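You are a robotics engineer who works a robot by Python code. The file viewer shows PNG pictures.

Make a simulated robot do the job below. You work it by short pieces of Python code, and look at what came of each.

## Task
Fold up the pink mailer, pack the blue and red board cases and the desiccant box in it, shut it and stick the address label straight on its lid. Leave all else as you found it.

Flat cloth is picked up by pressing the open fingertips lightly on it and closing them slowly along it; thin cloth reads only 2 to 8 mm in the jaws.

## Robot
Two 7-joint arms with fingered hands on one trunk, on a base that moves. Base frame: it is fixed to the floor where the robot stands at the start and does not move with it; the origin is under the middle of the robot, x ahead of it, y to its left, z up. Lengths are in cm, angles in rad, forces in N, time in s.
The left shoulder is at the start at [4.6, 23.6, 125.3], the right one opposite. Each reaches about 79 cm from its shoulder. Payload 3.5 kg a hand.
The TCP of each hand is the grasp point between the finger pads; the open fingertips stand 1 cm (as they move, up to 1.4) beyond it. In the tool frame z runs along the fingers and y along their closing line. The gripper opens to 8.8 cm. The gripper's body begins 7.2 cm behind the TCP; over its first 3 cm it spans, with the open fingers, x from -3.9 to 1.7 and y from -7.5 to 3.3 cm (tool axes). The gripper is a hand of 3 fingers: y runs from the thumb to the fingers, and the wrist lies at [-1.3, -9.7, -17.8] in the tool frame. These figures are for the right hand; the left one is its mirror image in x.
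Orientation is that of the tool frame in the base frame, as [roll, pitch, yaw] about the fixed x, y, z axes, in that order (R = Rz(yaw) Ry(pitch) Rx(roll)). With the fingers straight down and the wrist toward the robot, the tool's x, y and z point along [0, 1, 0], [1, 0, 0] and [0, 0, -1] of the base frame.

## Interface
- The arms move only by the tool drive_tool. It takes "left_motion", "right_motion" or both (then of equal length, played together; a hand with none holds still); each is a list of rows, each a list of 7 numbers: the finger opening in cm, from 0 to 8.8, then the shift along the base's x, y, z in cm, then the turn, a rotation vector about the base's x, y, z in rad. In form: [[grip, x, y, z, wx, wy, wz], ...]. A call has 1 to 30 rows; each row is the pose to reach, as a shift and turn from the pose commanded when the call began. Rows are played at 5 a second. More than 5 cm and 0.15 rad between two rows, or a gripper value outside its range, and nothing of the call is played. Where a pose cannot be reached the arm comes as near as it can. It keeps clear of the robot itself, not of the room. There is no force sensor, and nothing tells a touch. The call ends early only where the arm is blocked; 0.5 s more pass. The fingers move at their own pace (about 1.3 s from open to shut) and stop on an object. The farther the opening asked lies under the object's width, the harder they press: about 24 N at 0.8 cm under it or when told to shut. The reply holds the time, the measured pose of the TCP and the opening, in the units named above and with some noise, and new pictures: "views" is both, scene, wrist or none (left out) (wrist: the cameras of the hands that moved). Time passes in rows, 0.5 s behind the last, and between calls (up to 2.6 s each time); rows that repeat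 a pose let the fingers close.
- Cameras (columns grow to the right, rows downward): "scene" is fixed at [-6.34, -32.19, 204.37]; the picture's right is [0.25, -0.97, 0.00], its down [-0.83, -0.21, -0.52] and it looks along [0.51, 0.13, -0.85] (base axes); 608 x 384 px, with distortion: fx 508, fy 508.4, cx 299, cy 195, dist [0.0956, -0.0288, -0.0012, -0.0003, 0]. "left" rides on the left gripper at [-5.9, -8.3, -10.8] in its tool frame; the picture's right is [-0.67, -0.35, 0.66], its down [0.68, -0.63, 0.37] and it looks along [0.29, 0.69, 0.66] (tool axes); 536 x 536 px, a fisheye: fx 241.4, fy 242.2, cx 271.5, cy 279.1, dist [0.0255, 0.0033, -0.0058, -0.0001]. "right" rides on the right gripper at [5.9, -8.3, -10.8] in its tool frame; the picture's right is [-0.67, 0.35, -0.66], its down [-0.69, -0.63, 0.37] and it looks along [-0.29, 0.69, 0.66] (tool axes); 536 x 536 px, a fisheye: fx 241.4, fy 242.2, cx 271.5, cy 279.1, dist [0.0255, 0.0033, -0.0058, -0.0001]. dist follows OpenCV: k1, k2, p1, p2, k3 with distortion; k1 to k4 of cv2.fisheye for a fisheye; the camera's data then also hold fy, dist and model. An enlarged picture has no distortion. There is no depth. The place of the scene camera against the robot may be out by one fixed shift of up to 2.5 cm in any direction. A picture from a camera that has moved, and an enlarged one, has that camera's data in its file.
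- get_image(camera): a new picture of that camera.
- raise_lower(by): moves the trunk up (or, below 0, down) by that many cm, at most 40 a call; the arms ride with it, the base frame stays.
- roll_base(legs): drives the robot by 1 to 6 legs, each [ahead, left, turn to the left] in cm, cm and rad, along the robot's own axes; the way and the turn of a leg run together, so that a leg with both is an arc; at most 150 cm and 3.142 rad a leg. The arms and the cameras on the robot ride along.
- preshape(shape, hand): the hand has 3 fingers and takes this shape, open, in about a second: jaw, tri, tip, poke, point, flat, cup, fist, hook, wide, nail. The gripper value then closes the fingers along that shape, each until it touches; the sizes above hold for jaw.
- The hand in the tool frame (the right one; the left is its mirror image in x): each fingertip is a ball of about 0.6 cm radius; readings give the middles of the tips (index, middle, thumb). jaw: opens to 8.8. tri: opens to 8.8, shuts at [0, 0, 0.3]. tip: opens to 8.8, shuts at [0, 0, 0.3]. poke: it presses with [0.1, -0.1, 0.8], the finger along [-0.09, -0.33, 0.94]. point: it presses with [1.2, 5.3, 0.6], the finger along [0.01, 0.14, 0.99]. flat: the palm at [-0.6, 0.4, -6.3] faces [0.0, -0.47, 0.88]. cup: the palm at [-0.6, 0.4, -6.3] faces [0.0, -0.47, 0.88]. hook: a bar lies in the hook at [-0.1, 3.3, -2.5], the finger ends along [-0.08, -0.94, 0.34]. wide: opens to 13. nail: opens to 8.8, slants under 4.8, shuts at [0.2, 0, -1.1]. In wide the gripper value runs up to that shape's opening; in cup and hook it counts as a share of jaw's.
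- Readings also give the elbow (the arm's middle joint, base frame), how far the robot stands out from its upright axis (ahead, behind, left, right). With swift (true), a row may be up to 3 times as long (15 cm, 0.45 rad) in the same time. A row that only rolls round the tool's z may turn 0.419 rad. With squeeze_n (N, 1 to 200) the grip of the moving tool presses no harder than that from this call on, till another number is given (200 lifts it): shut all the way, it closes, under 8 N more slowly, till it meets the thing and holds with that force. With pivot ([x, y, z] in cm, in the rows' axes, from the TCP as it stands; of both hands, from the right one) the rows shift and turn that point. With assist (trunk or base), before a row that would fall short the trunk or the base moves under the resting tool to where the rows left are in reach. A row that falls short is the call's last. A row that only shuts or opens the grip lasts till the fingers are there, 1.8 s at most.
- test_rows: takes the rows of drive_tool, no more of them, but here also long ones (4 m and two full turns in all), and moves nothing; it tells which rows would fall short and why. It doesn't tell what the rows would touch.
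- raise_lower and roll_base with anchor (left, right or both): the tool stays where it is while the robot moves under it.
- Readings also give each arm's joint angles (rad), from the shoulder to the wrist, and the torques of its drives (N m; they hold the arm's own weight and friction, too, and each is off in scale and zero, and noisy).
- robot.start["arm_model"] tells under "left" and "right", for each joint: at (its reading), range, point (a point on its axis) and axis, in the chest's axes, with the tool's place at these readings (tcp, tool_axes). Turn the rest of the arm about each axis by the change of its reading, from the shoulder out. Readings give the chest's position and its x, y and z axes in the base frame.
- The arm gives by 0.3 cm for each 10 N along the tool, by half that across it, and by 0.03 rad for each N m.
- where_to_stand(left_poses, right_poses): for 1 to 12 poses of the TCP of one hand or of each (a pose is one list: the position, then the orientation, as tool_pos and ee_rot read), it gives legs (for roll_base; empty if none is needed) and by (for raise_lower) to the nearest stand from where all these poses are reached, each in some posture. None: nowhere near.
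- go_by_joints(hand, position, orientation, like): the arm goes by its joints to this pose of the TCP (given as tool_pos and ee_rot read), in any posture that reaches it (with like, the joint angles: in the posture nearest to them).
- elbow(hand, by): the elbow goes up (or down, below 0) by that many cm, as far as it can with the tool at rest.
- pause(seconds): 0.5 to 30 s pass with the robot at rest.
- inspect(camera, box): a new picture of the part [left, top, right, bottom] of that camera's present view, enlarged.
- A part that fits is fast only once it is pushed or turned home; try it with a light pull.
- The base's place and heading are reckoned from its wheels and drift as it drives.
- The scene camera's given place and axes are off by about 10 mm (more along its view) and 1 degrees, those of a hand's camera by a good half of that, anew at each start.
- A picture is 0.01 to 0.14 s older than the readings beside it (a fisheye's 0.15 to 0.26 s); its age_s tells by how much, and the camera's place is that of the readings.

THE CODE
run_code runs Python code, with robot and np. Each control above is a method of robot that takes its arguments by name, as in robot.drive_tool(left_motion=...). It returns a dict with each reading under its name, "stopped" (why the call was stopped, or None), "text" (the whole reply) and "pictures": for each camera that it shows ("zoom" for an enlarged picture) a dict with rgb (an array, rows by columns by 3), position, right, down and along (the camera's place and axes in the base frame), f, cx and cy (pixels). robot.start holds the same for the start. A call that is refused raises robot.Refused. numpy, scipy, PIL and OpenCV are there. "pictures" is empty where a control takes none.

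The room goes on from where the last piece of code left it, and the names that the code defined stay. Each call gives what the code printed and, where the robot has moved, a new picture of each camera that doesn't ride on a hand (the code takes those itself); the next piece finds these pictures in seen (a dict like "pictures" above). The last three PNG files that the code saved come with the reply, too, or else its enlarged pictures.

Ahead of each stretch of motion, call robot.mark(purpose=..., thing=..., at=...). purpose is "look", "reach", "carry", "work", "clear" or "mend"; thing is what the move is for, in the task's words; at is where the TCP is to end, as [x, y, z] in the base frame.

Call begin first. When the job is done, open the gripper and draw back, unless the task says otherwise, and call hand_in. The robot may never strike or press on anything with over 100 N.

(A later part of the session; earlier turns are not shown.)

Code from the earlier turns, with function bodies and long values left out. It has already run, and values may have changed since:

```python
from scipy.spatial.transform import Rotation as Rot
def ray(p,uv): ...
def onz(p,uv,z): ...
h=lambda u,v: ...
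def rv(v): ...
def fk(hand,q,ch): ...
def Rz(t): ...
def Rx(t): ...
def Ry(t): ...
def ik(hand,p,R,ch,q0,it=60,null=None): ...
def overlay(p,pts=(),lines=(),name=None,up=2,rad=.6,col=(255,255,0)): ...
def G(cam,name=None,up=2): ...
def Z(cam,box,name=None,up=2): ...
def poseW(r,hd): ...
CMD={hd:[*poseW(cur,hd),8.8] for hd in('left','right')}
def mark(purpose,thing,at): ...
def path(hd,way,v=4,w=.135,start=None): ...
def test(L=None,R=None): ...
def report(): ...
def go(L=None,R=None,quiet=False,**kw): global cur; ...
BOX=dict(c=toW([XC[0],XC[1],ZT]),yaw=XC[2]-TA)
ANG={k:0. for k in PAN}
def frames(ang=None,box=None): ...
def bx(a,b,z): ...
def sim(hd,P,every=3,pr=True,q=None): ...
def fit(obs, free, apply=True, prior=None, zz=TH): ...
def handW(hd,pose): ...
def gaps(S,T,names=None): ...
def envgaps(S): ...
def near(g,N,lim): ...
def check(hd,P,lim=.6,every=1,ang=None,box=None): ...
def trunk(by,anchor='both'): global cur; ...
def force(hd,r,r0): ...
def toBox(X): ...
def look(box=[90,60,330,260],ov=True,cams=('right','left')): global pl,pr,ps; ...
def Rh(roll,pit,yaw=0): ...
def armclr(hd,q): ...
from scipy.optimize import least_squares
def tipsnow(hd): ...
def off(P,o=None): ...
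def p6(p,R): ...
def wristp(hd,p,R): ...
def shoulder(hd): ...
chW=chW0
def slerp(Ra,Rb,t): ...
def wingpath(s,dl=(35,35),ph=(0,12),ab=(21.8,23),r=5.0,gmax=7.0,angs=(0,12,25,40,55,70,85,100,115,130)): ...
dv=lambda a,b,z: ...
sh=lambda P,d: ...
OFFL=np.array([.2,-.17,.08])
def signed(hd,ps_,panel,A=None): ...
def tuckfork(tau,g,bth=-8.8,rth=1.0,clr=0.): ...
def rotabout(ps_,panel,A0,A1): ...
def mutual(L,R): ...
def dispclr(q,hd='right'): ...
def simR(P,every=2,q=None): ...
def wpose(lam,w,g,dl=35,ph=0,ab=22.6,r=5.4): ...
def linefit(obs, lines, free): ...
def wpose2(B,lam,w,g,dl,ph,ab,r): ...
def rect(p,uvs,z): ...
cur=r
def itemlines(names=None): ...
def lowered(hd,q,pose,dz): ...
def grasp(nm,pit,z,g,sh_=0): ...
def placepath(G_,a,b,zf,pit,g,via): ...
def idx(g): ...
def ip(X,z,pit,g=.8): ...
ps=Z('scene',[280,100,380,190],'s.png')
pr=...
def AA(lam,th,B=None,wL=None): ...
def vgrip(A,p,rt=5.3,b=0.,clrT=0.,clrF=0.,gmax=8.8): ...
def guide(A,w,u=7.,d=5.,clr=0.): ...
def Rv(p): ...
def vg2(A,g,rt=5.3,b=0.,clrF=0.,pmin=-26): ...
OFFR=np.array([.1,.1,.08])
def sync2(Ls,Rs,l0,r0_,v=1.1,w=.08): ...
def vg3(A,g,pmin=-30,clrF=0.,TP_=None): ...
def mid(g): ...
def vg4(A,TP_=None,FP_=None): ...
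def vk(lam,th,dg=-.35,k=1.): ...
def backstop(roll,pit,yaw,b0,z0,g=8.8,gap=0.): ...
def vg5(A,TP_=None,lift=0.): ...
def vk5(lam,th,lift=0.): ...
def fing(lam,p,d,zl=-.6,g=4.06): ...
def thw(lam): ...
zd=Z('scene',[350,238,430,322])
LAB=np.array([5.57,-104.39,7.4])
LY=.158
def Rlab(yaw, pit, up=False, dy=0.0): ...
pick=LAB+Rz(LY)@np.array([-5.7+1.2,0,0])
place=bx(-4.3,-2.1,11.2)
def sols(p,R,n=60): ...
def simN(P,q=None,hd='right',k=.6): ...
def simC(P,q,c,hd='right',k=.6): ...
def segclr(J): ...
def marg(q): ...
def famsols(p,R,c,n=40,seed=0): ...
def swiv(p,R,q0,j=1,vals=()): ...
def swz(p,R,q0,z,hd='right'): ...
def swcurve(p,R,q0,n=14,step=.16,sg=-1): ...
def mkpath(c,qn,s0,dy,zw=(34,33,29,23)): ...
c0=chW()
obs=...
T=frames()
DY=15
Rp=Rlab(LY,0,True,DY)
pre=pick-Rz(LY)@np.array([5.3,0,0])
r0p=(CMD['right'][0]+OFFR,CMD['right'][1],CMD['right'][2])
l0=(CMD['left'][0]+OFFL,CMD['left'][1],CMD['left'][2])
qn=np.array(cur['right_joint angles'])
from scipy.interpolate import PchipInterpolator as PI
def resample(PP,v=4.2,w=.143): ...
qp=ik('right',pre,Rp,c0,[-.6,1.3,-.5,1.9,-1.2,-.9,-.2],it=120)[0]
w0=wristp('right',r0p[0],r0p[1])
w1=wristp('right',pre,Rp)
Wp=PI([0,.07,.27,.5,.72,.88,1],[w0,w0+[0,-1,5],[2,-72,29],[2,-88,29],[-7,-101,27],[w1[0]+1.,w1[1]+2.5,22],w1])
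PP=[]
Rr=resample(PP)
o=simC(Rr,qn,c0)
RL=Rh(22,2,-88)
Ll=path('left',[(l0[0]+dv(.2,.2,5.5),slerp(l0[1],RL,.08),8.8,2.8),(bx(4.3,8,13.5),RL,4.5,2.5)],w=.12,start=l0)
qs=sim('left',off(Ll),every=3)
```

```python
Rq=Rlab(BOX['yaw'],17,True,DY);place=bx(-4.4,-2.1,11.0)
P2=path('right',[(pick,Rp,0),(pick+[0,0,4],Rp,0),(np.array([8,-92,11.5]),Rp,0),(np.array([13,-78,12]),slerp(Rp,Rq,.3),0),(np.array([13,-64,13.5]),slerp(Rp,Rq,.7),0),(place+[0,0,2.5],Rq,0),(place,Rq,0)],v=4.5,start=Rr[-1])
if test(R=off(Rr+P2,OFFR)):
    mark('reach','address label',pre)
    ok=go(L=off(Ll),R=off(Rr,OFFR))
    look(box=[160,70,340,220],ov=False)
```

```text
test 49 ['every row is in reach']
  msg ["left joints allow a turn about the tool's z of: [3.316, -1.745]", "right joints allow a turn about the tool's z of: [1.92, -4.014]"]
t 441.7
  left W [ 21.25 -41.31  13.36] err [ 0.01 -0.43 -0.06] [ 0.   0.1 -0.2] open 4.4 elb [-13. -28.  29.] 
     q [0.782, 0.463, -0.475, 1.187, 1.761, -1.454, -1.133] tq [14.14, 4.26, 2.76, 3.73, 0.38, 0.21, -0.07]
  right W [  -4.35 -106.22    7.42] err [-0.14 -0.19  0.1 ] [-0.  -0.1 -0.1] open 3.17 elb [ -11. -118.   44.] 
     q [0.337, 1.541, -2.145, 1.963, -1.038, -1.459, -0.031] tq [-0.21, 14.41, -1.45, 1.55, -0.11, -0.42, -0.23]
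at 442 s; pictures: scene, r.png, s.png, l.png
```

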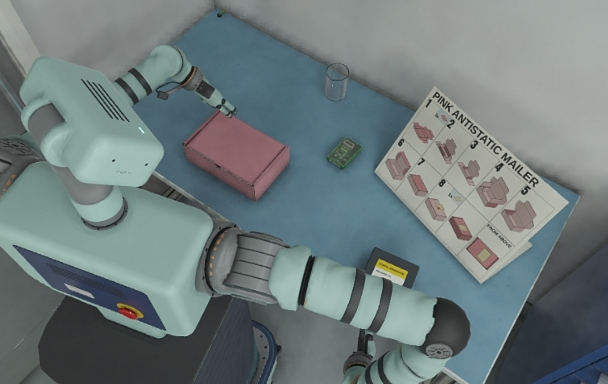

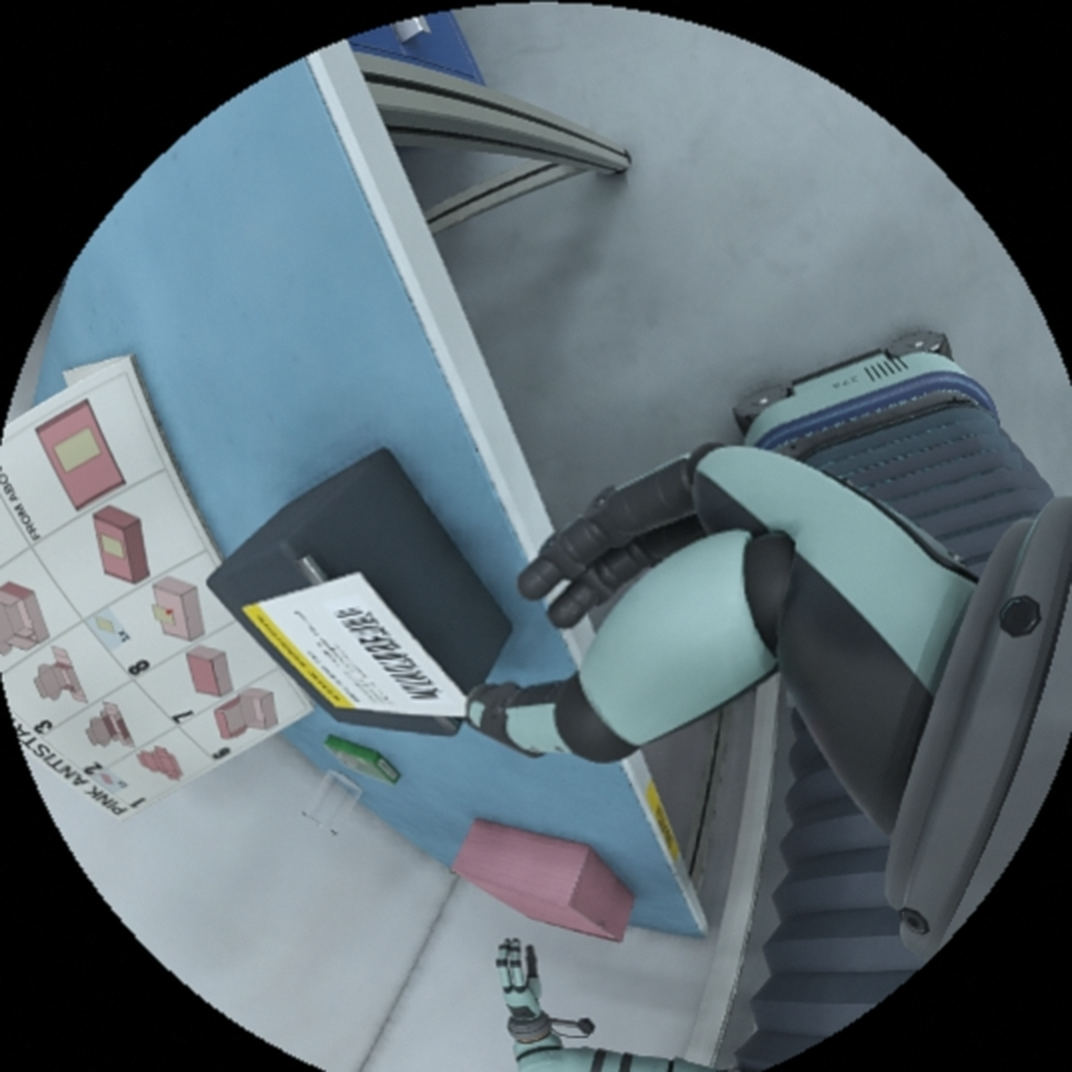

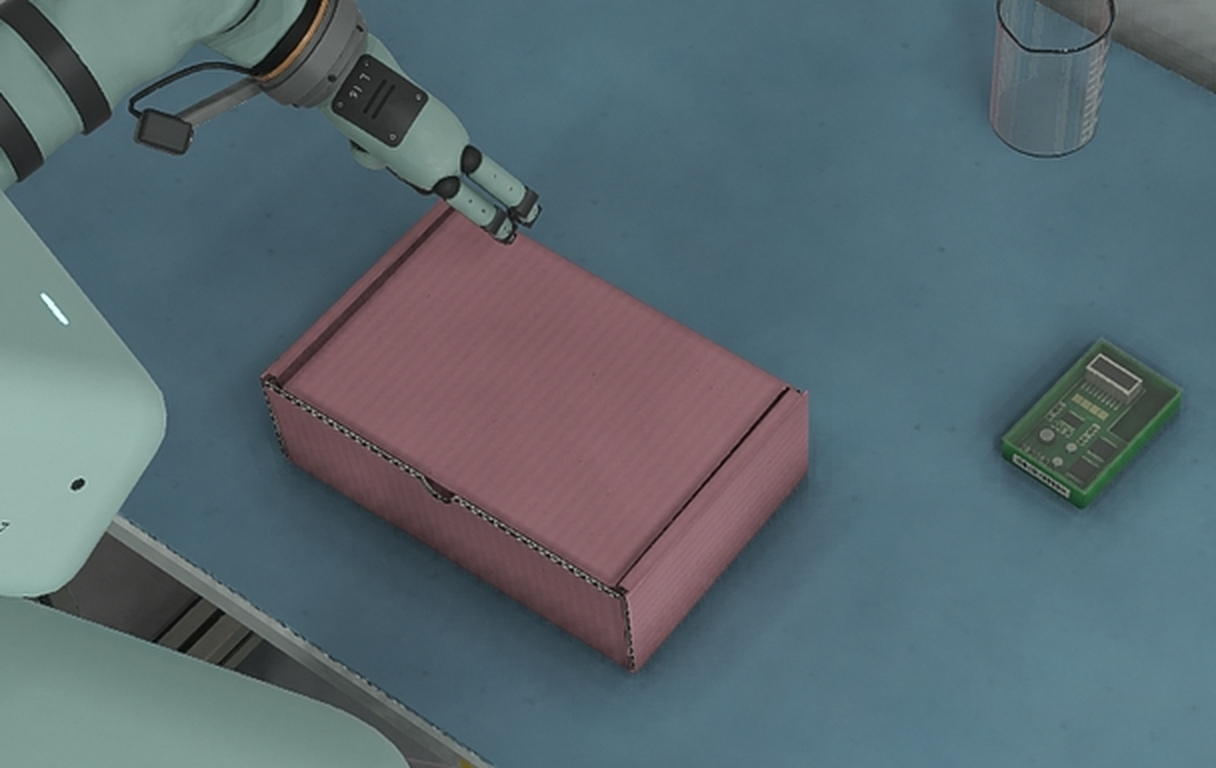

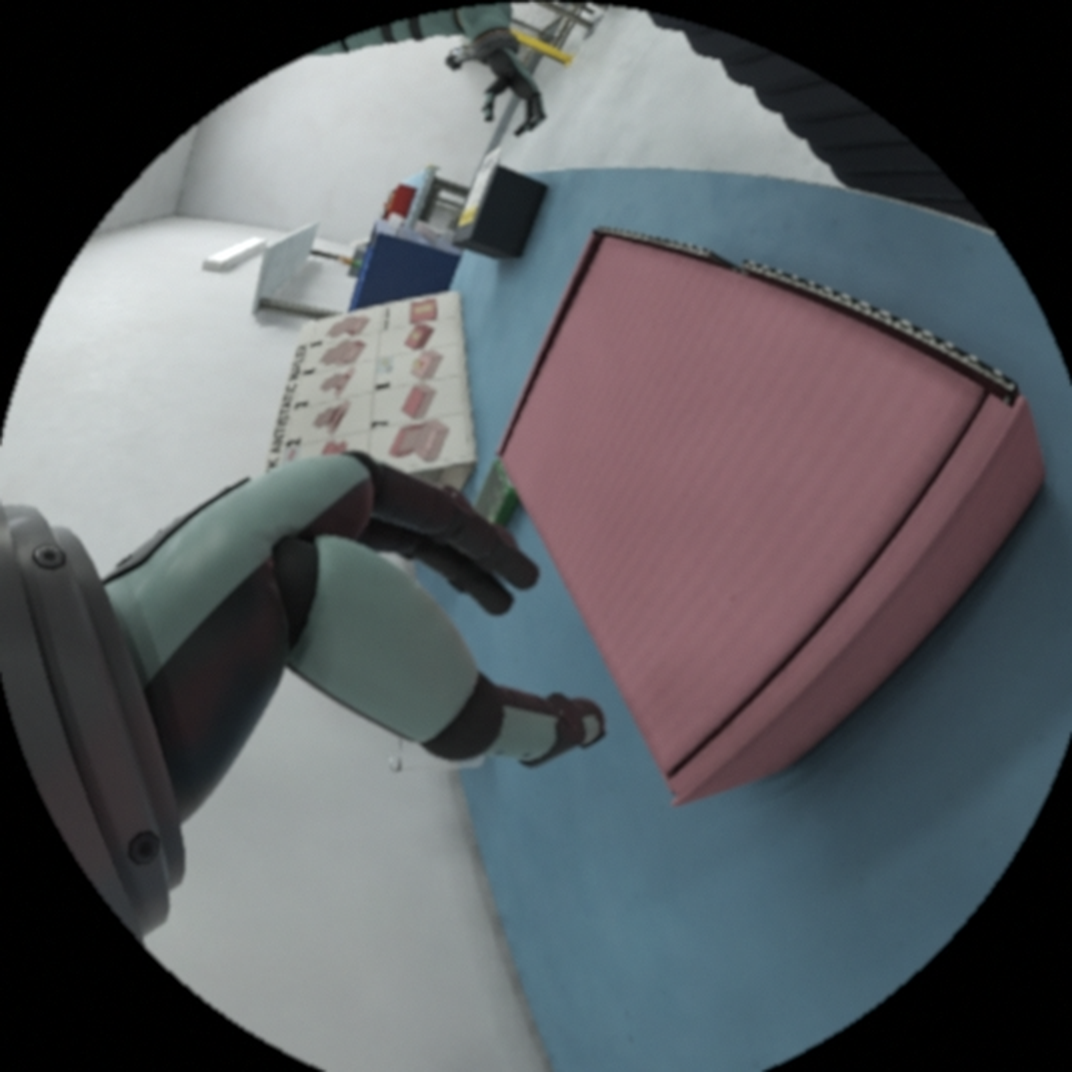

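```python
za=Z('right',[110,265,245,375]);overlay(za,name='a.png')
zb=Z('left',[215,35,295,135]);overlay(zb,name='b.png')
zbox=Z('scene',[190,105,295,205]);overlay(zbox,name='c.png');None
```

```text
at 442 s; pictures: a.png, b.png, c.png
```

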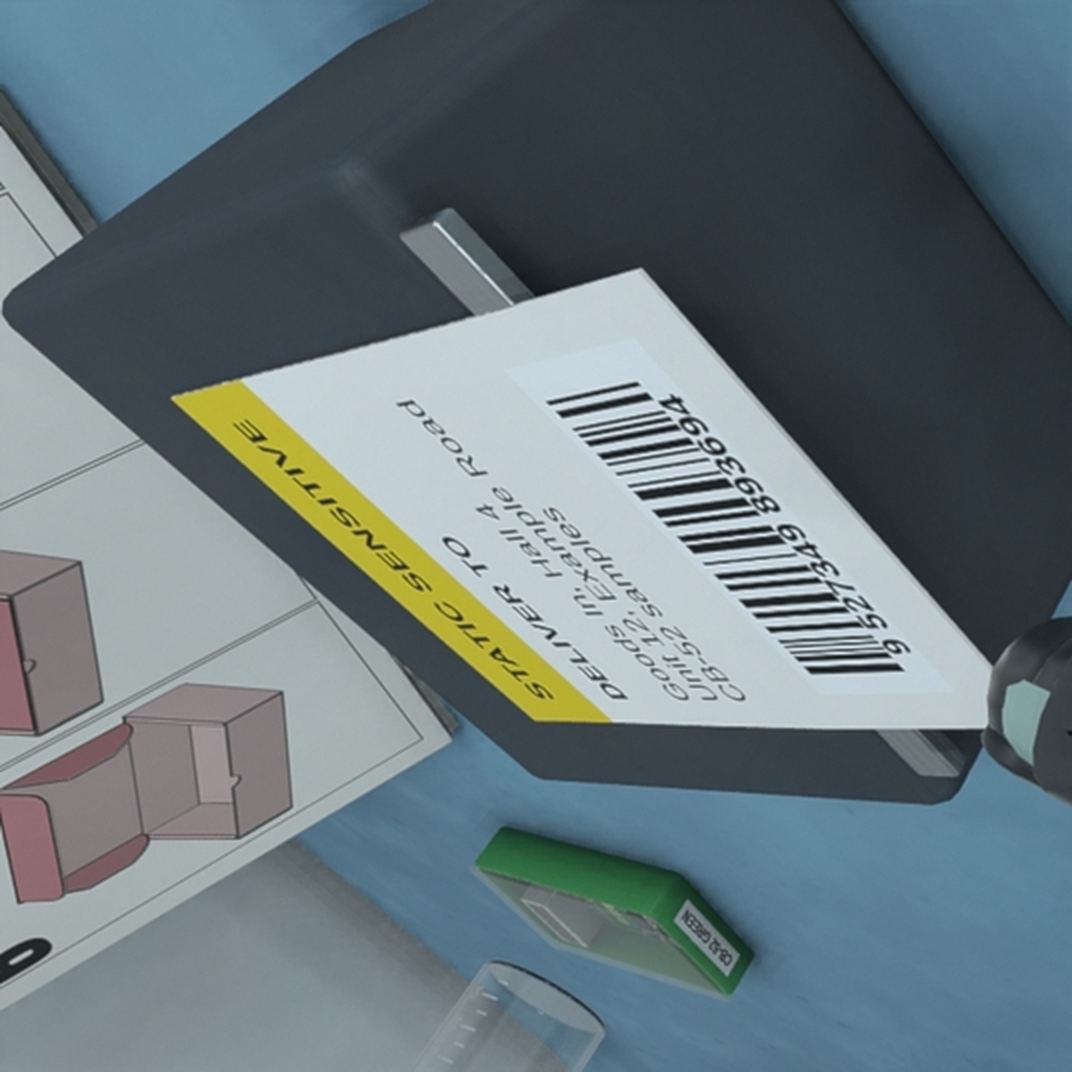

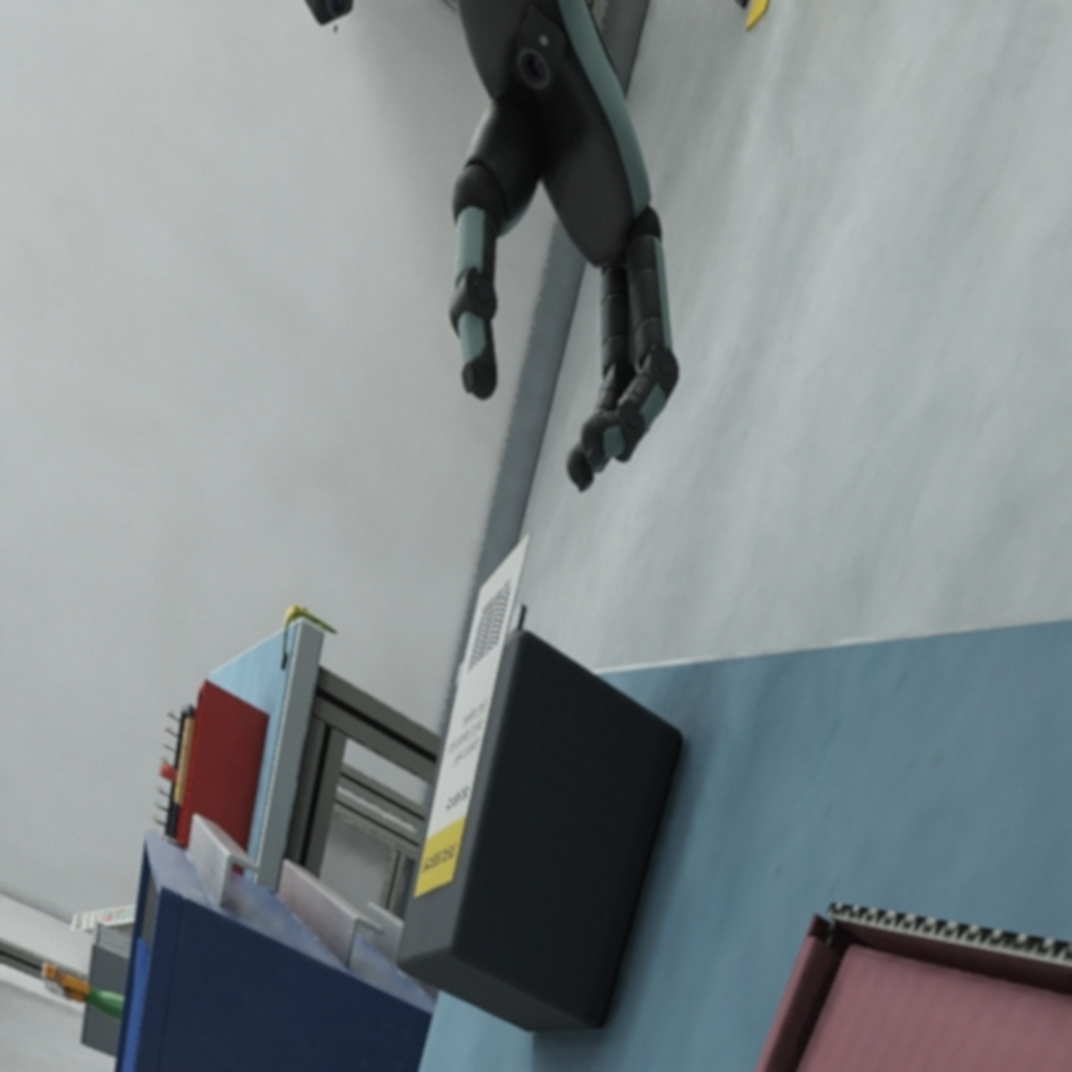

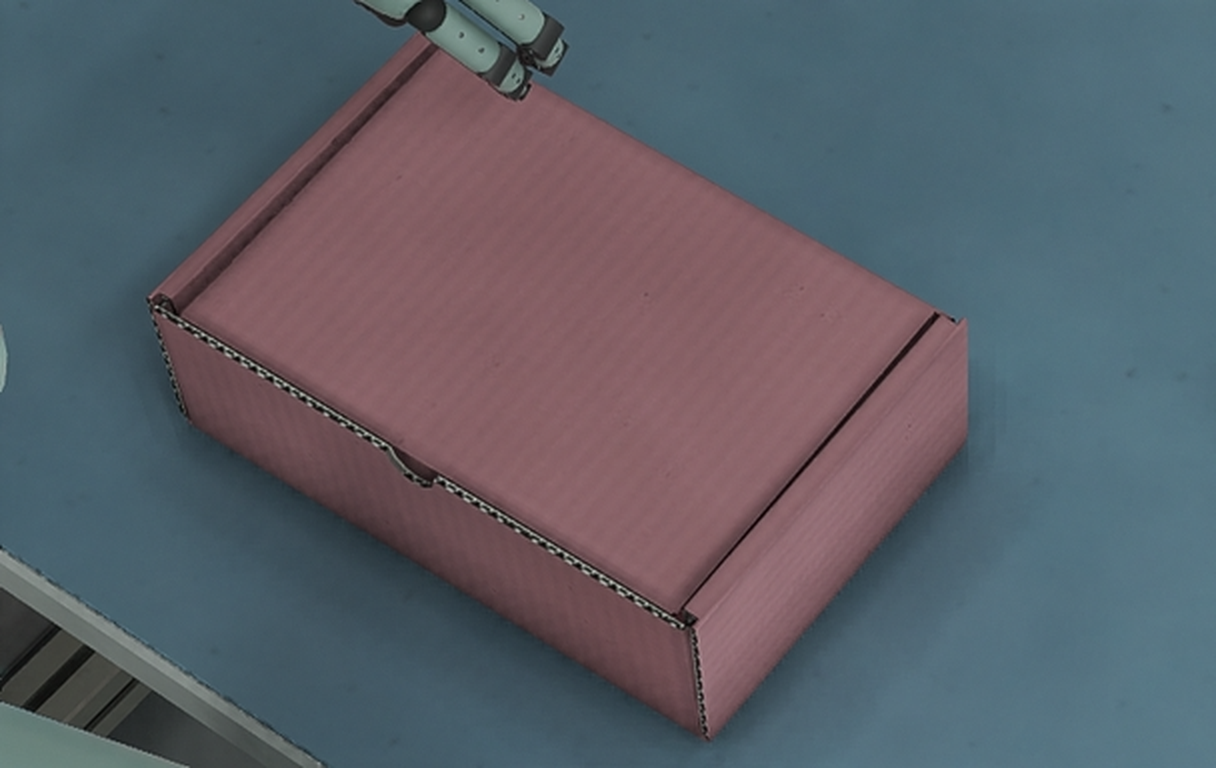

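```python
def tr(*o):
    A=np.zeros((3,3));b=np.zeros(3);L_=[]
    for p,uv in o:
        d=ray(p,h(*uv));M=np.eye(3)-np.outer(d,d);A+=M;b+=M@p['position'];L_.append((M,p['position']))
    X=np.linalg.solve(A,b);return X,[round(float(np.linalg.norm(M@(X-c))),2) for M,c in L_]
print('NR',tr((za,(642,268)),(zd,(618,682))),tr((za,(642,268)),(zb,(483,586))))
print('FR',tr((za,(171,396)),(zd,(773,308))),tr((za,(171,396)),(zb,(416,896))))
print('FL',tr((za,(535,720)),(zd,(506,190))),tr((za,(535,720)),(zb,(452,880))))
print('NL',tr((zb,(528,534)),(zd,(343,552))))
print('bar R',tr((za,(433,221)),(zd,(698,617))),'bar L',tr((za,(950,776)),(zd,(336,456))))
# label pose from the right camera alone, known size
def labres(v,pics):
    R=Rz(v[3])@Ry(v[4])@Rx(v[5]);out=[]
    for p,uv,(sa,sb) in pics: out.append(np.cross(v[:3]+R@[sa*5.715,sb*3.81,0]-p['position'],ray(p,h(*uv))))
    return np.concatenate(out)
oo=[(za,(642,268),(-1,-1)),(za,(171,396),(1,-1)),(za,(535,720),(1,1))]
s=least_squares(lambda v:labres(np.r_[v,0,0],oo),np.r_[LAB,LY]);print(s.x,np.abs(s.fun).max())
print('tips',tipsnow('right'))
```

```text
NR (array([   0.4 , -109.05,    7.62]), [0.03, 0.03]) (array([   1.22, -108.61,    7.08]), [0.0, 0.0])
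FR (array([  11.73, -107.2 ,    7.54]), [0.06, 0.06]) (array([  12.41, -106.89,    7.22]), [0.07, 0.07])
FL (array([ 10.56, -99.74,   7.52]), [0.02, 0.02]) (array([ 11.19, -99.32,   7.3 ]), [0.01, 0.01])
NL (array([  -0.19, -101.56,    7.07]), [0.32, 0.32])
bar R (array([   3.1 , -109.8 ,    7.54]), [0.08, 0.08]) bar L (array([   1.55, -100.09,    7.51]), [0.14, 0.14])
[   5.81 -104.18    7.41    0.16] 0.02339373595091221
tips [[  -3.74 -106.3     5.2 ]
 [  -4.38 -104.94    5.2 ]
 [  -3.92 -105.83    9.7 ]]
at 442 s; pictures: scene
```

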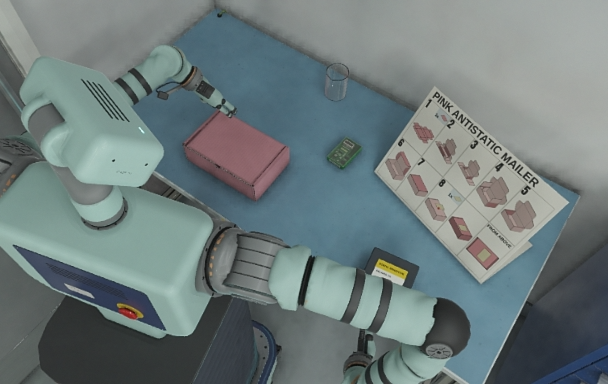

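```python
LY=.16;OFR2=np.array([-.1,-.15,.08]);pick=np.array([1.04,-105.0,7.42]);Rp=Rlab(LY,0,True,DY);fw=Rz(LY)[:,0]
Rr=[(pick-fw*3,Rp,2.2),(pick-fw*1.1,Rp,2.2),(pick,Rp,2.2),(pick,Rp,0.)]
mark('reach','address label',pick);r0=cur
ok=go(R=off(Rr,OFR2),squeeze_n=12);print(force('right',cur,r0),cur['right_fingertips'])
pr=G('right');overlay(pr,name='r.png');zb=Z('left',[215,45,295,135]);overlay(zb,name='b.png');za=Z('right',[130,230,330,400]);overlay(za,name='a.png');None
```

```text
msg ["right joints allow a turn about the tool's z of: [1.92, -4.189]"]
t 444.2
  left W [ 21.37 -41.41  13.42] err [ 0.13 -0.52  0.  ] [-0.2 -0.  -0.3] open 4.4 elb [-13. -28.  29.] 
     q [0.782, 0.461, -0.475, 1.183, 1.761, -1.454, -1.134] tq [14.54, 4.01, 3.38, 3.94, 0.32, 0.21, 0.06]
  right W [   1.16 -104.79    7.42] err [0.02 0.06 0.08] [-0.  -0.1 -0.2] open 0.0 elb [  -9. -117.   45.] 
     q [0.457, 1.567, -2.103, 1.979, -1.026, -1.285, -0.087] tq [0.37, 14.63, -0.62, 1.17, 0.05, -0.57, -0.23]
[-2.01  0.32  0.28] [[0.58, 0.19, 0.27], [-0.96, 0.25, 0.25], [0.01, -0.59, 0.24]]
at 444 s; pictures: scene, r.png, b.png, a.png
```

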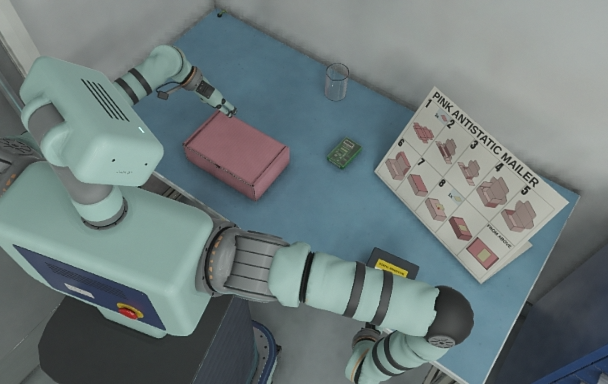

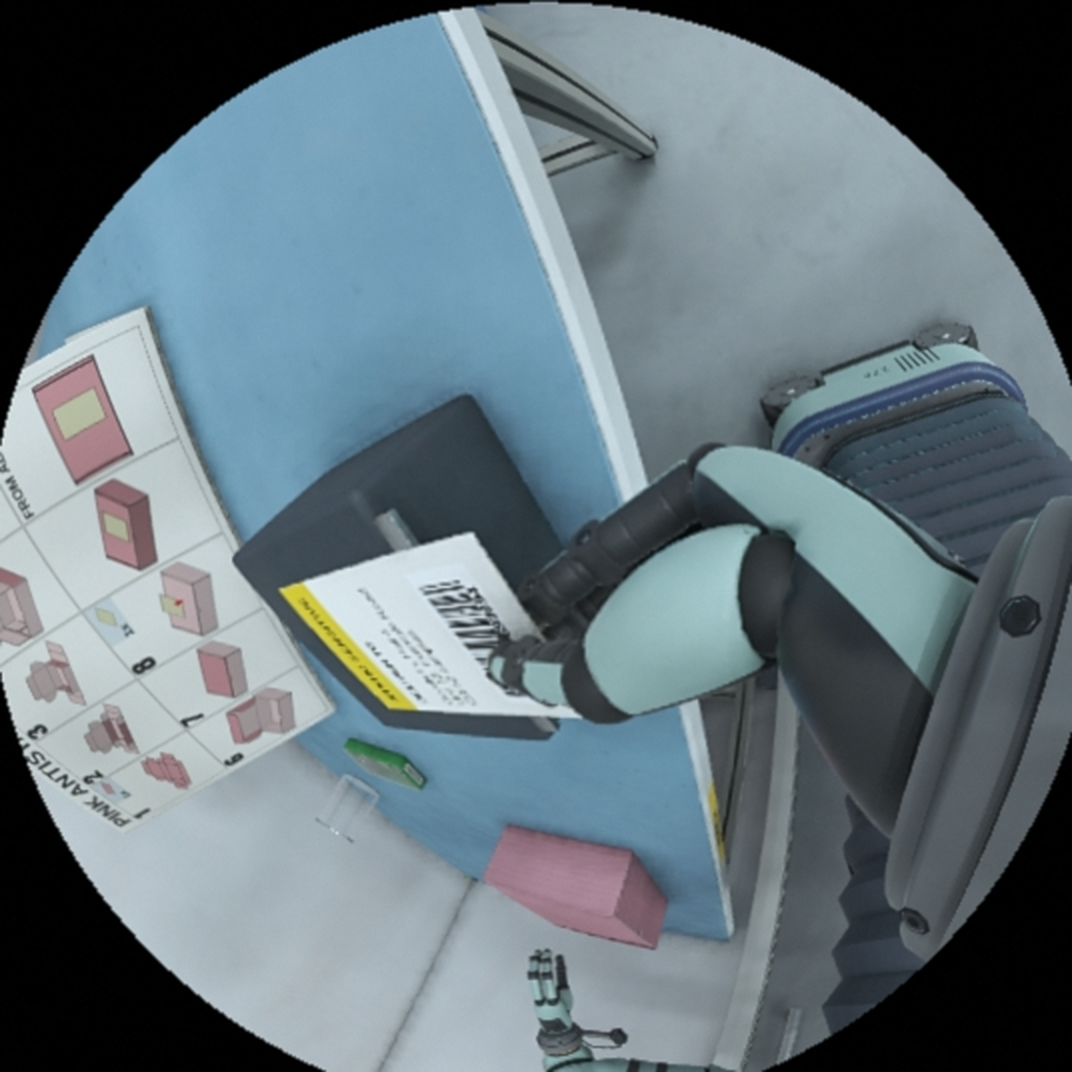

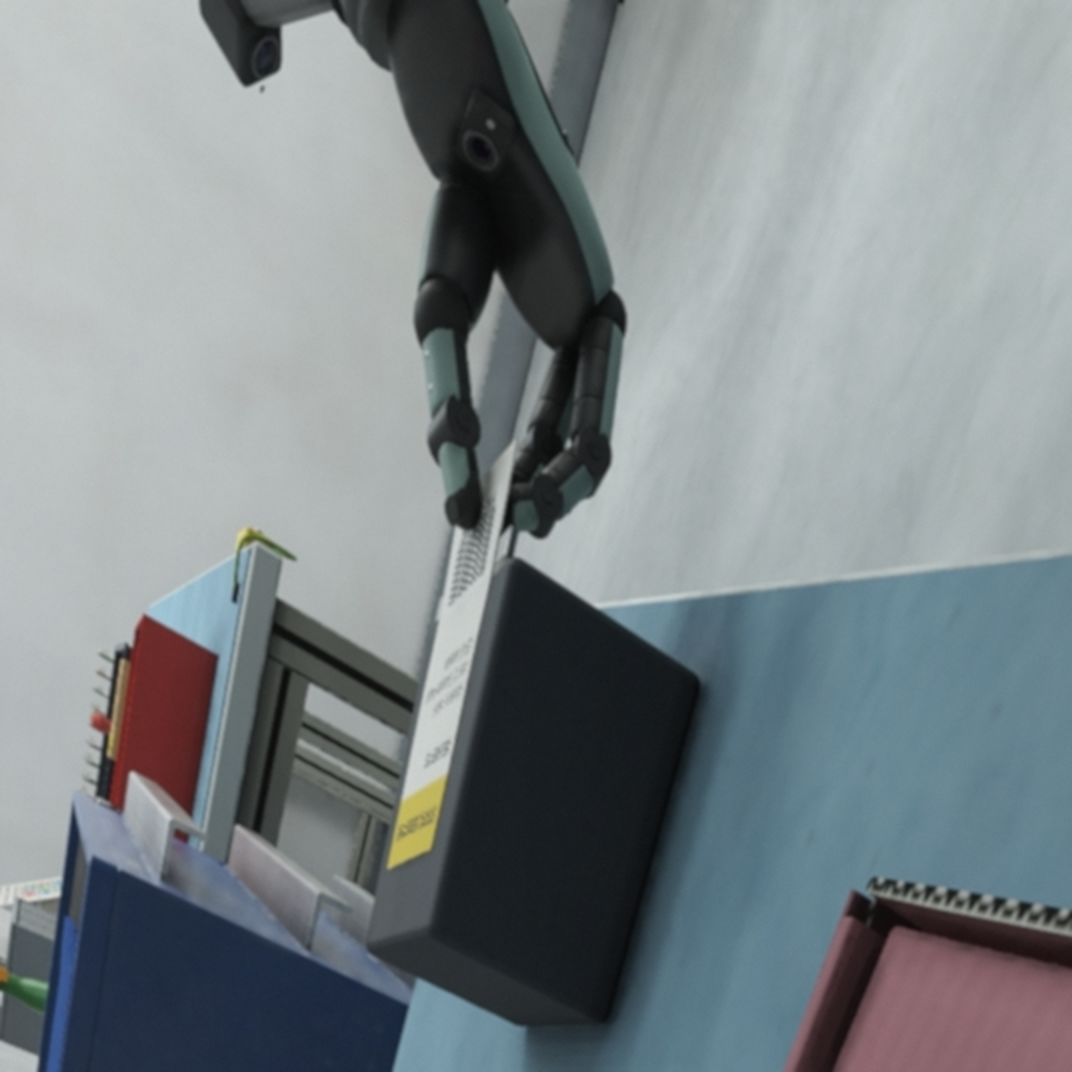

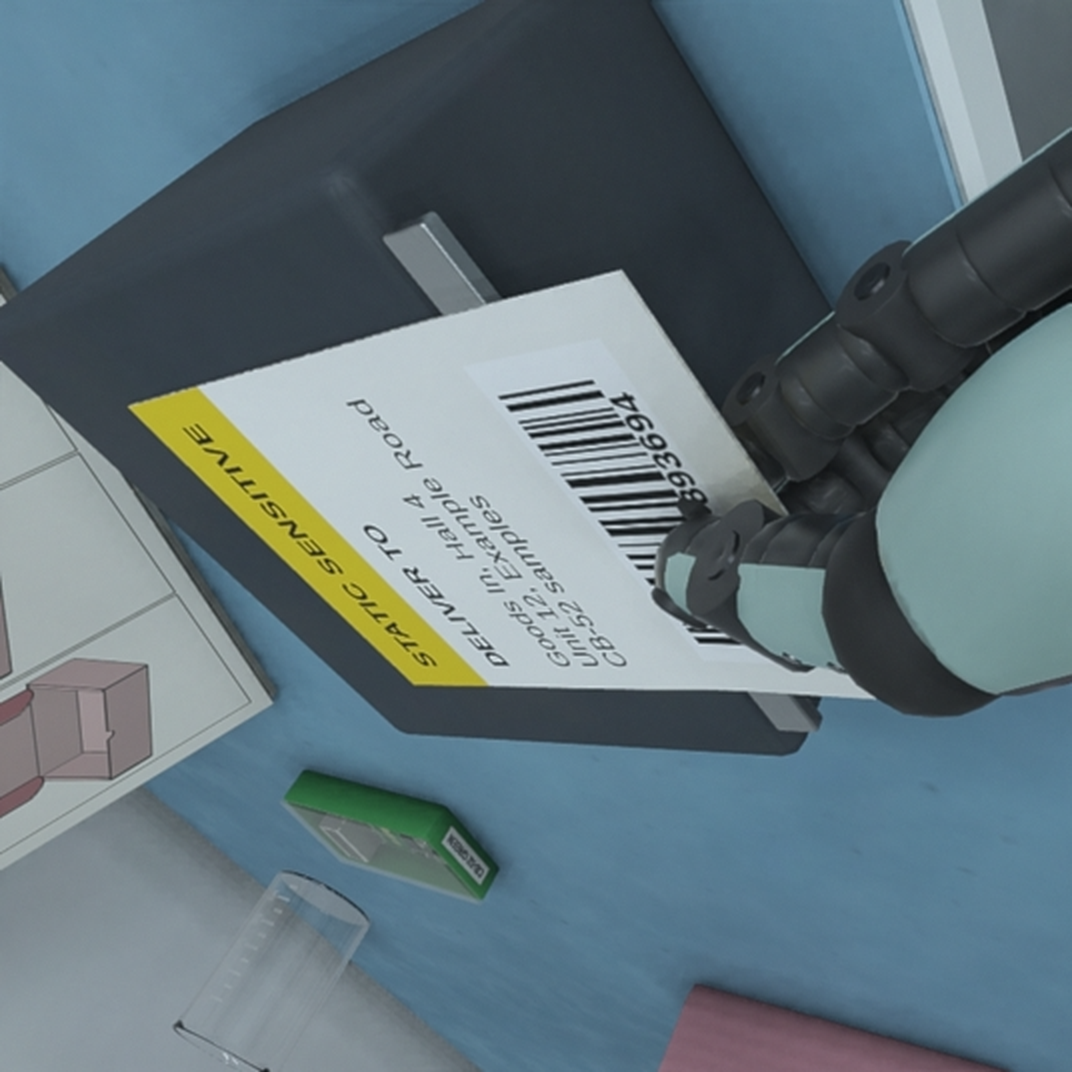

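```python
K=[(0,.7,1.5),(0,1.5,4),(.15,2.5,7),(.4,3.6,10),(.7,4.8,12),(.9,6,13),(1.0,7.2,13)]
Rr=[(pick+fw*f+[0,0,z],Rlab(LY,ph,True,DY),0.) for f,z,ph in K]
for x in Rr[:4]: S,N=handW('right',x);print(near(envgaps(S),N,2))
mark('work','address label (peel off)',Rr[-1][0]);r0=cur
ok=go(R=off(Rr,OFR2));print(force('right',cur,r0),cur['right_fingertips'])
pr=G('right');overlay(pr,name='r.png');zb=Z('left',[195,45,285,135]);overlay(zb,name='b.png');zd2=Z('scene',[340,228,440,322]);overlay(zd2,name='a.png');None
```

```text
disp/index 1.3
disp/index 1.5
disp/index 2.0

  msg ["right joints allow a turn about the tool's z of: [0.0, -4.014]"]
t 446.1
  left W [ 21.34 -41.4   13.43] err [ 0.1  -0.51  0.01] [-0.2 -0.  -0.3] open 4.4 elb [-13. -28.  29.] 
     q [0.784, 0.461, -0.475, 1.183, 1.761, -1.454, -1.136] tq [15.26, 3.25, 2.91, 4.11, 0.31, 0.22, 0.01]
  right W [   2.13 -104.64   14.63] err [0.   0.05 0.09] [-0.1  0.1 -0. ] open 0.0 elb [ -14. -117.   56.] 
     q [0.672, 1.99, -2.087, 2.285, -1.176, -0.663, -0.274] tq [0.36, 12.49, 1.17, 1.14, -0.16, -0.46, -0.11]
[-4.65 -2.63  6.43] [[0.43, 0.07, 0.32], [-0.76, 0.34, 0.17], [-0.04, -0.69, 0.17]]
at 446 s; pictures: scene, r.png, b.png, a.png
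```

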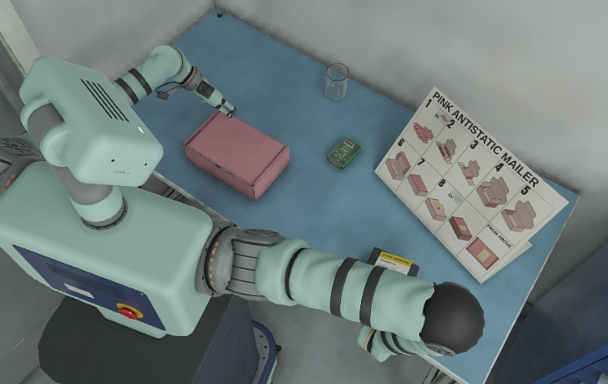

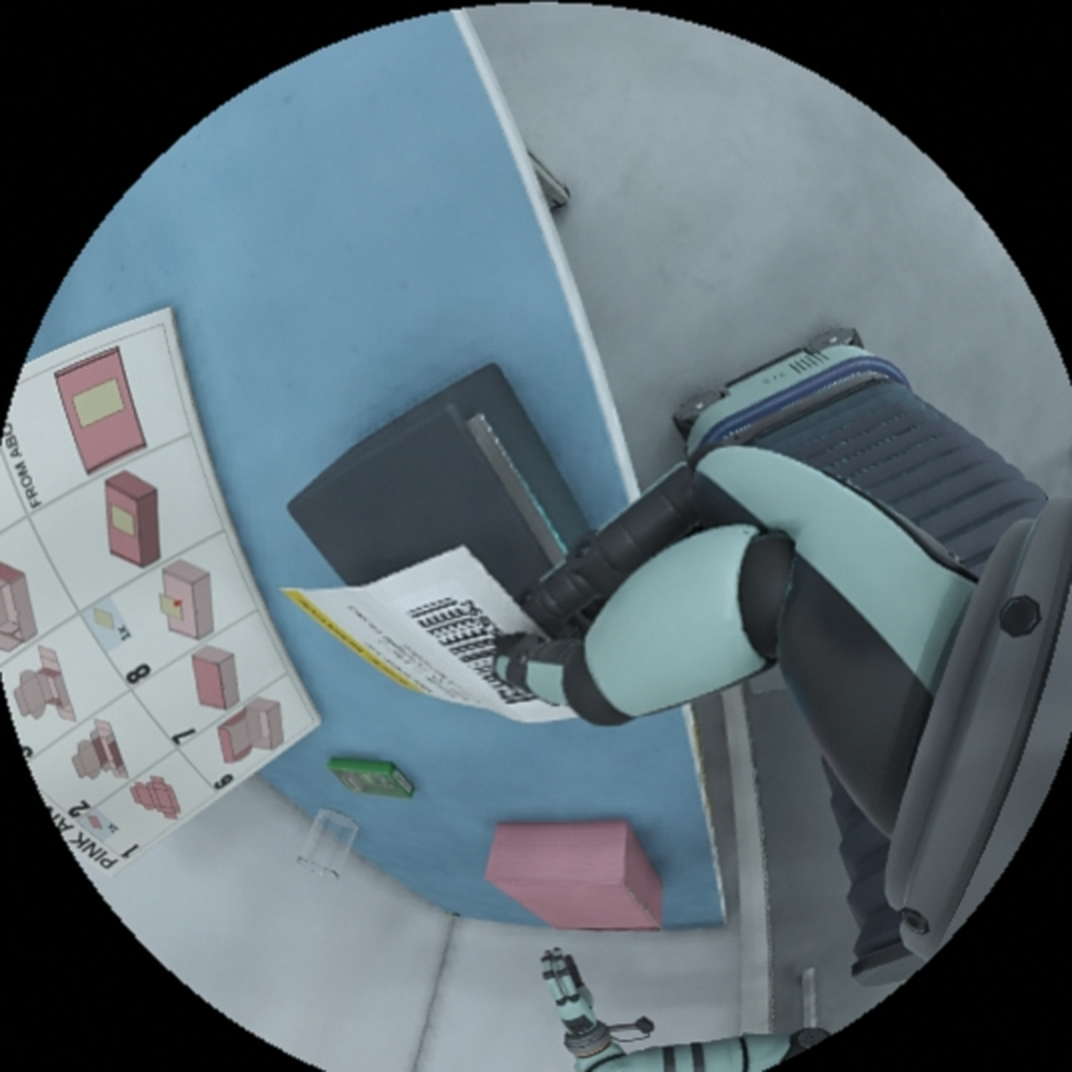

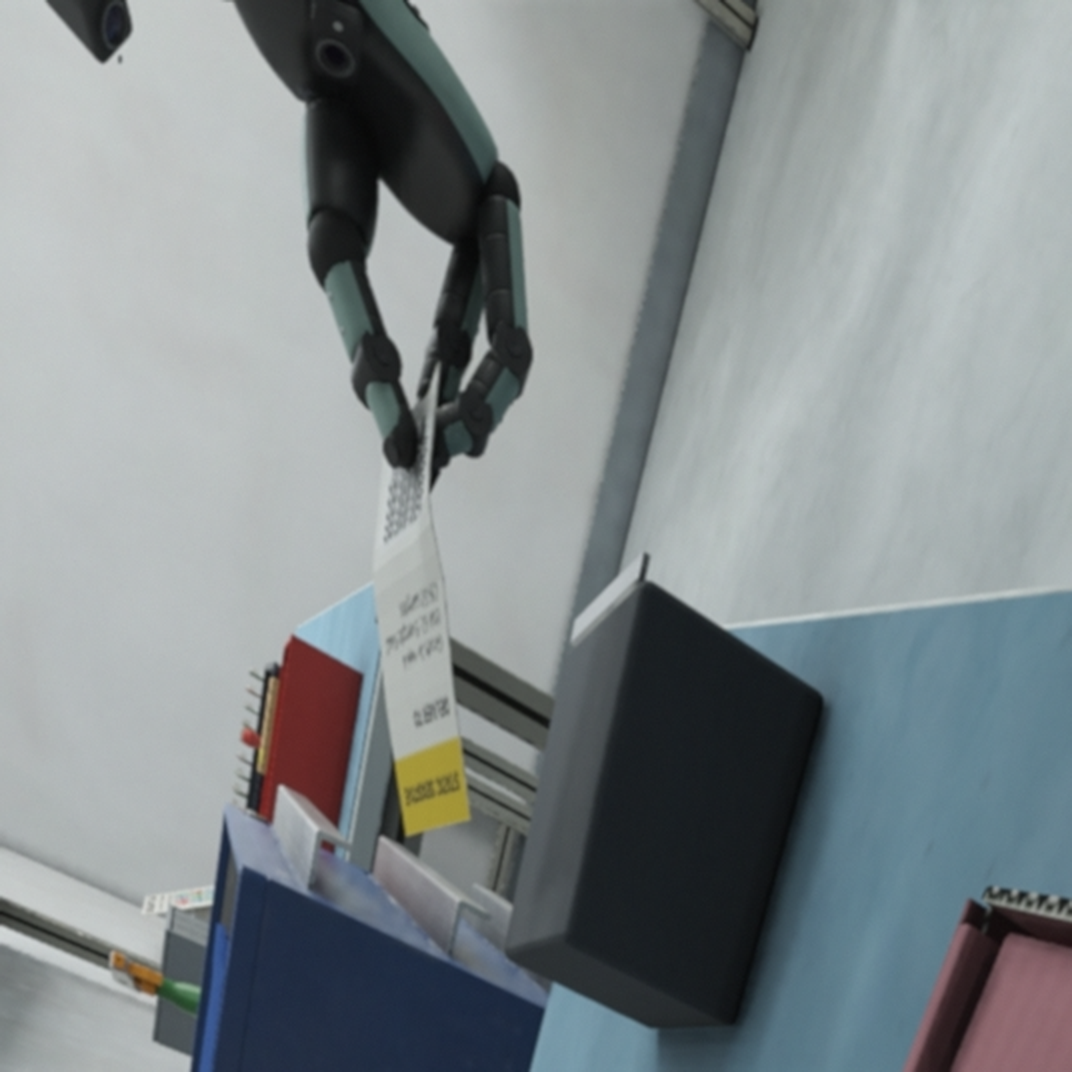

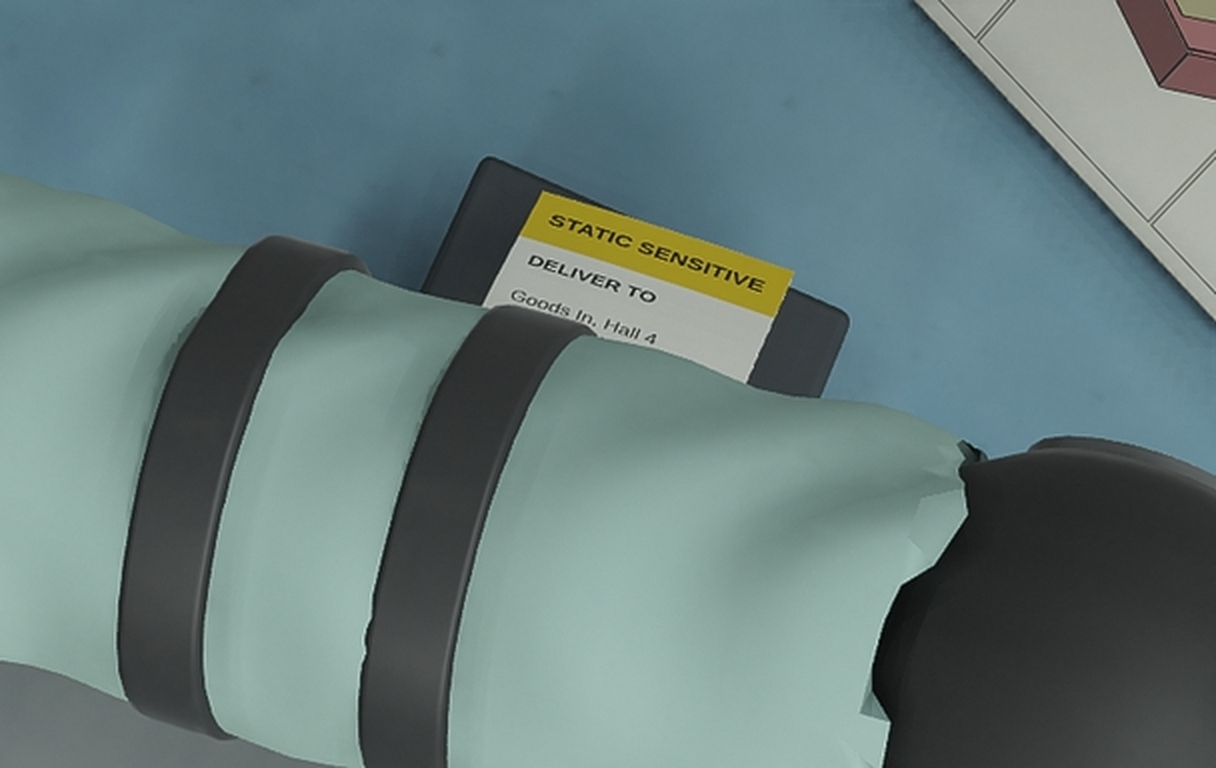

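```python
za=Z('right',[130,250,310,380]);overlay(za,name='a.png')
print('FL',tr((zb,(471,820)),(zd2,(542,191)),(pr,(421,690))))
print('FR',tr((zb,(407,836)),(zd2,(796,271)),(pr,(284,589))))
pm,Rm=poseW(cur,'right');print(pm)
```

```text
FL (array([ 11.1 , -99.25,  10.83]), [0.47, 0.44, 0.65])
FR (array([  12.86, -106.88,   11.97]), [0.23, 0.32, 0.25])
[   2.13 -104.64   14.63]
at 446 s; pictures: a.png
```

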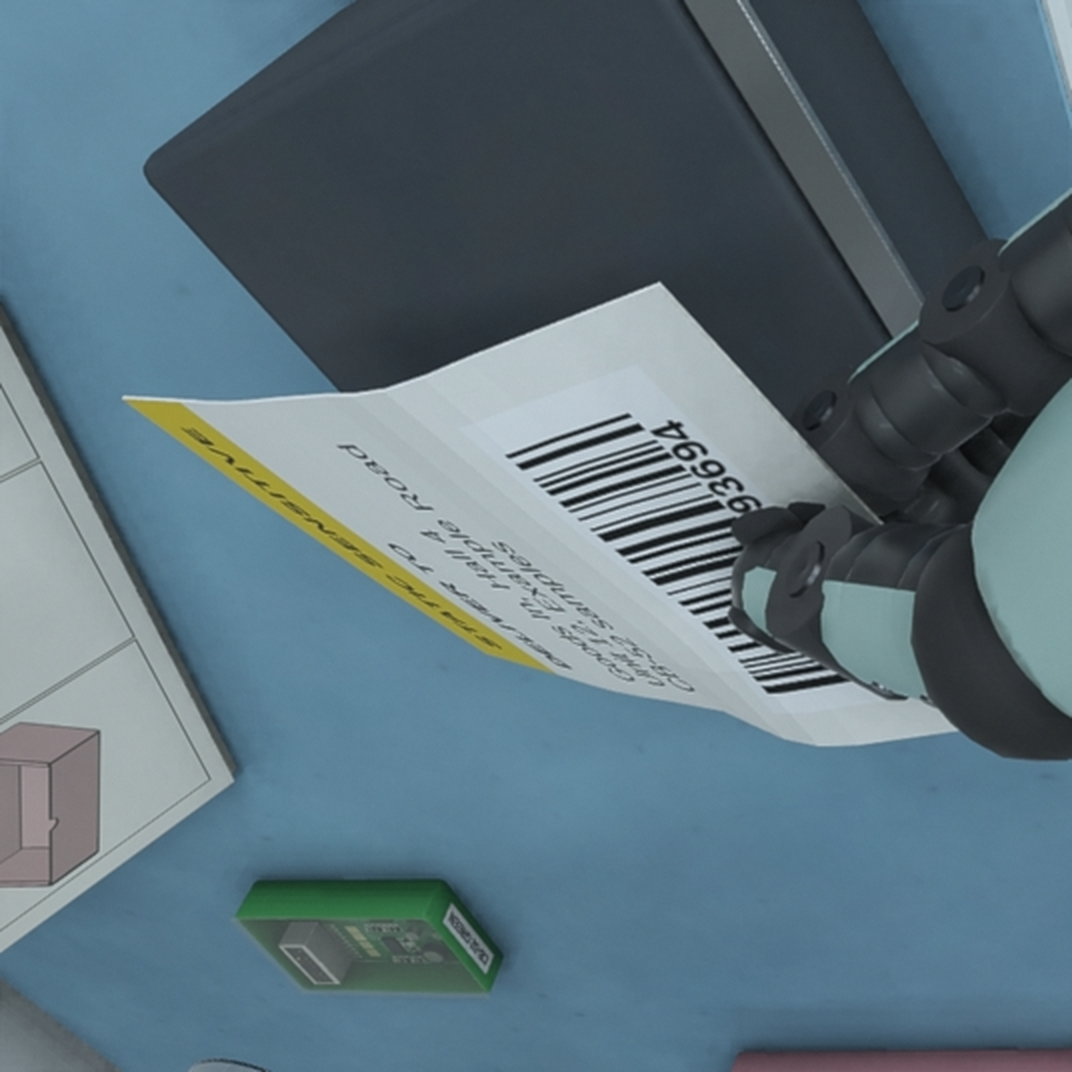

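```python
obs=[(zbox,(962,319),'B',15.9,-12.4,0),(zbox,(153,305),'F',-15.8,12.28,.1),(zbox,(690,626),'F',-15.8,-12.28,.1),(zbox,(708,741),'base',-8.25,-12.6,0),(zbox,(187,422),'base',-8.25,12.6,0),(ps,(451,191),'B',15.9,12.28,0)]
fit(obs,['n','l','yaw'])
LIDC=[onz(zbox,h(*u),z) for u,z in(((184,316),7.5),((934,313),7.9),((679,607),7.5))];print('lid corners',toBox(np.array(LIDC)).round(2))
FL=np.array([11.1,-99.25,10.83]);FR=np.array([12.86,-106.88,11.97])
def aim(FL,FR,a,b,z):
    pm,Rm=poseW(cur,'right');e=(FL-FR)/np.linalg.norm(FL-FR);x=np.cross(e,[0,0,1.]);x/=np.linalg.norm(x);M=np.c_[x,e,np.cross(x,e)]
    Q=Rz(BOX['yaw'])@M.T;return bx(a,b,z)-Q@((FL+FR)/2-pm),Q@CMD['right'][1]
ph,Rq=aim(FL,FR,5.5,-2.1,10.5);print(toBox(ph),np.degrees(Rot.from_matrix(Rq@CMD['right'][1].T).as_rotvec()))
r0p=(CMD['right'][0]+OFR2,CMD['right'][1],0.)
Wp=PI([0,.25,.5,.75,1],[r0p[0],[9,-93,14.8],[13.5,-79,14.8],[14,-64,14.8],ph])
ss=lambda t:t*t*(3-2*t)
PP=[(Wp(t),slerp(r0p[1],Rq,ss(t)),0.) for t in np.linspace(0,1,400)]
u=np.linspace(0,1,19)[1:];u=.45*u+.55*ss(u);Rr=[PP[int(round(t*399))] for t in u]
print([round(float(np.linalg.norm(b[0]-a[0])),1) for a,b in zip([r0p]+Rr,Rr)])
T=frames();S,N=handW('right',Rr[-1]);print(near(gaps(S,T),N,4),mutual([CMD['left']],Rr[-3:]))
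o=simC(Rr,cur['right_joint angles'],chW())
for t in o[::3]+o[-1:]: print(t[0],t[3][3].round(),'%.1f'%t[1])
test(R=off(Rr,OFR2))
```

```text
{'n': 17.1, 'l': -49.1, 'yaw': 1.1}
res [0.21 0.09 0.06 0.18 0.13 0.28]
lid corners [[ -8.14  11.14   7.5 ]
 [  7.45 -11.53   7.9 ]
 [ -7.91 -11.45   7.5 ]]
[-4.45 -1.89 13.79] [  8.24   1.02 -11.87]
[1.6, 2.1, 2.6, 3.0, 3.2, 3.7, 4.0, 4.1, 4.3, 4.2, 4.2, 4.1, 3.7, 3.1, 2.9, 2.4, 1.9, 1.5]
F/index 3.2 lid/index 3.4 tuck/index 3.5 [10.   8.8  8. ]
[ 0.62  1.97 -1.99  2.3  -1.09 -0.64 -0.34] [ -14. -117.   56.] 0.0
[ 0.61  1.84 -1.77  2.39 -0.51 -0.67 -0.78] [ -11. -117.   53.] 0.0
[ 0.73  1.54 -1.62  2.42  0.11 -0.98 -1.03] [  -5. -115.   46.] 0.0
[ 0.82  1.09 -1.48  2.32  0.5  -1.41 -0.95] [   2. -107.   37.] 0.0
[ 0.88  0.66 -1.38  2.08  0.69 -1.69 -0.85] [  5. -95.  32.] 0.0
[ 0.92  0.37 -1.36  1.83  0.71 -1.76 -0.83] [  4. -87.  29.] 0.0
[ 0.94  0.26 -1.36  1.71  0.71 -1.75 -0.83] [  3. -84.  29.] 0.0
test 18 ['every row is in reach']
at 446 s; pictures: scene
```

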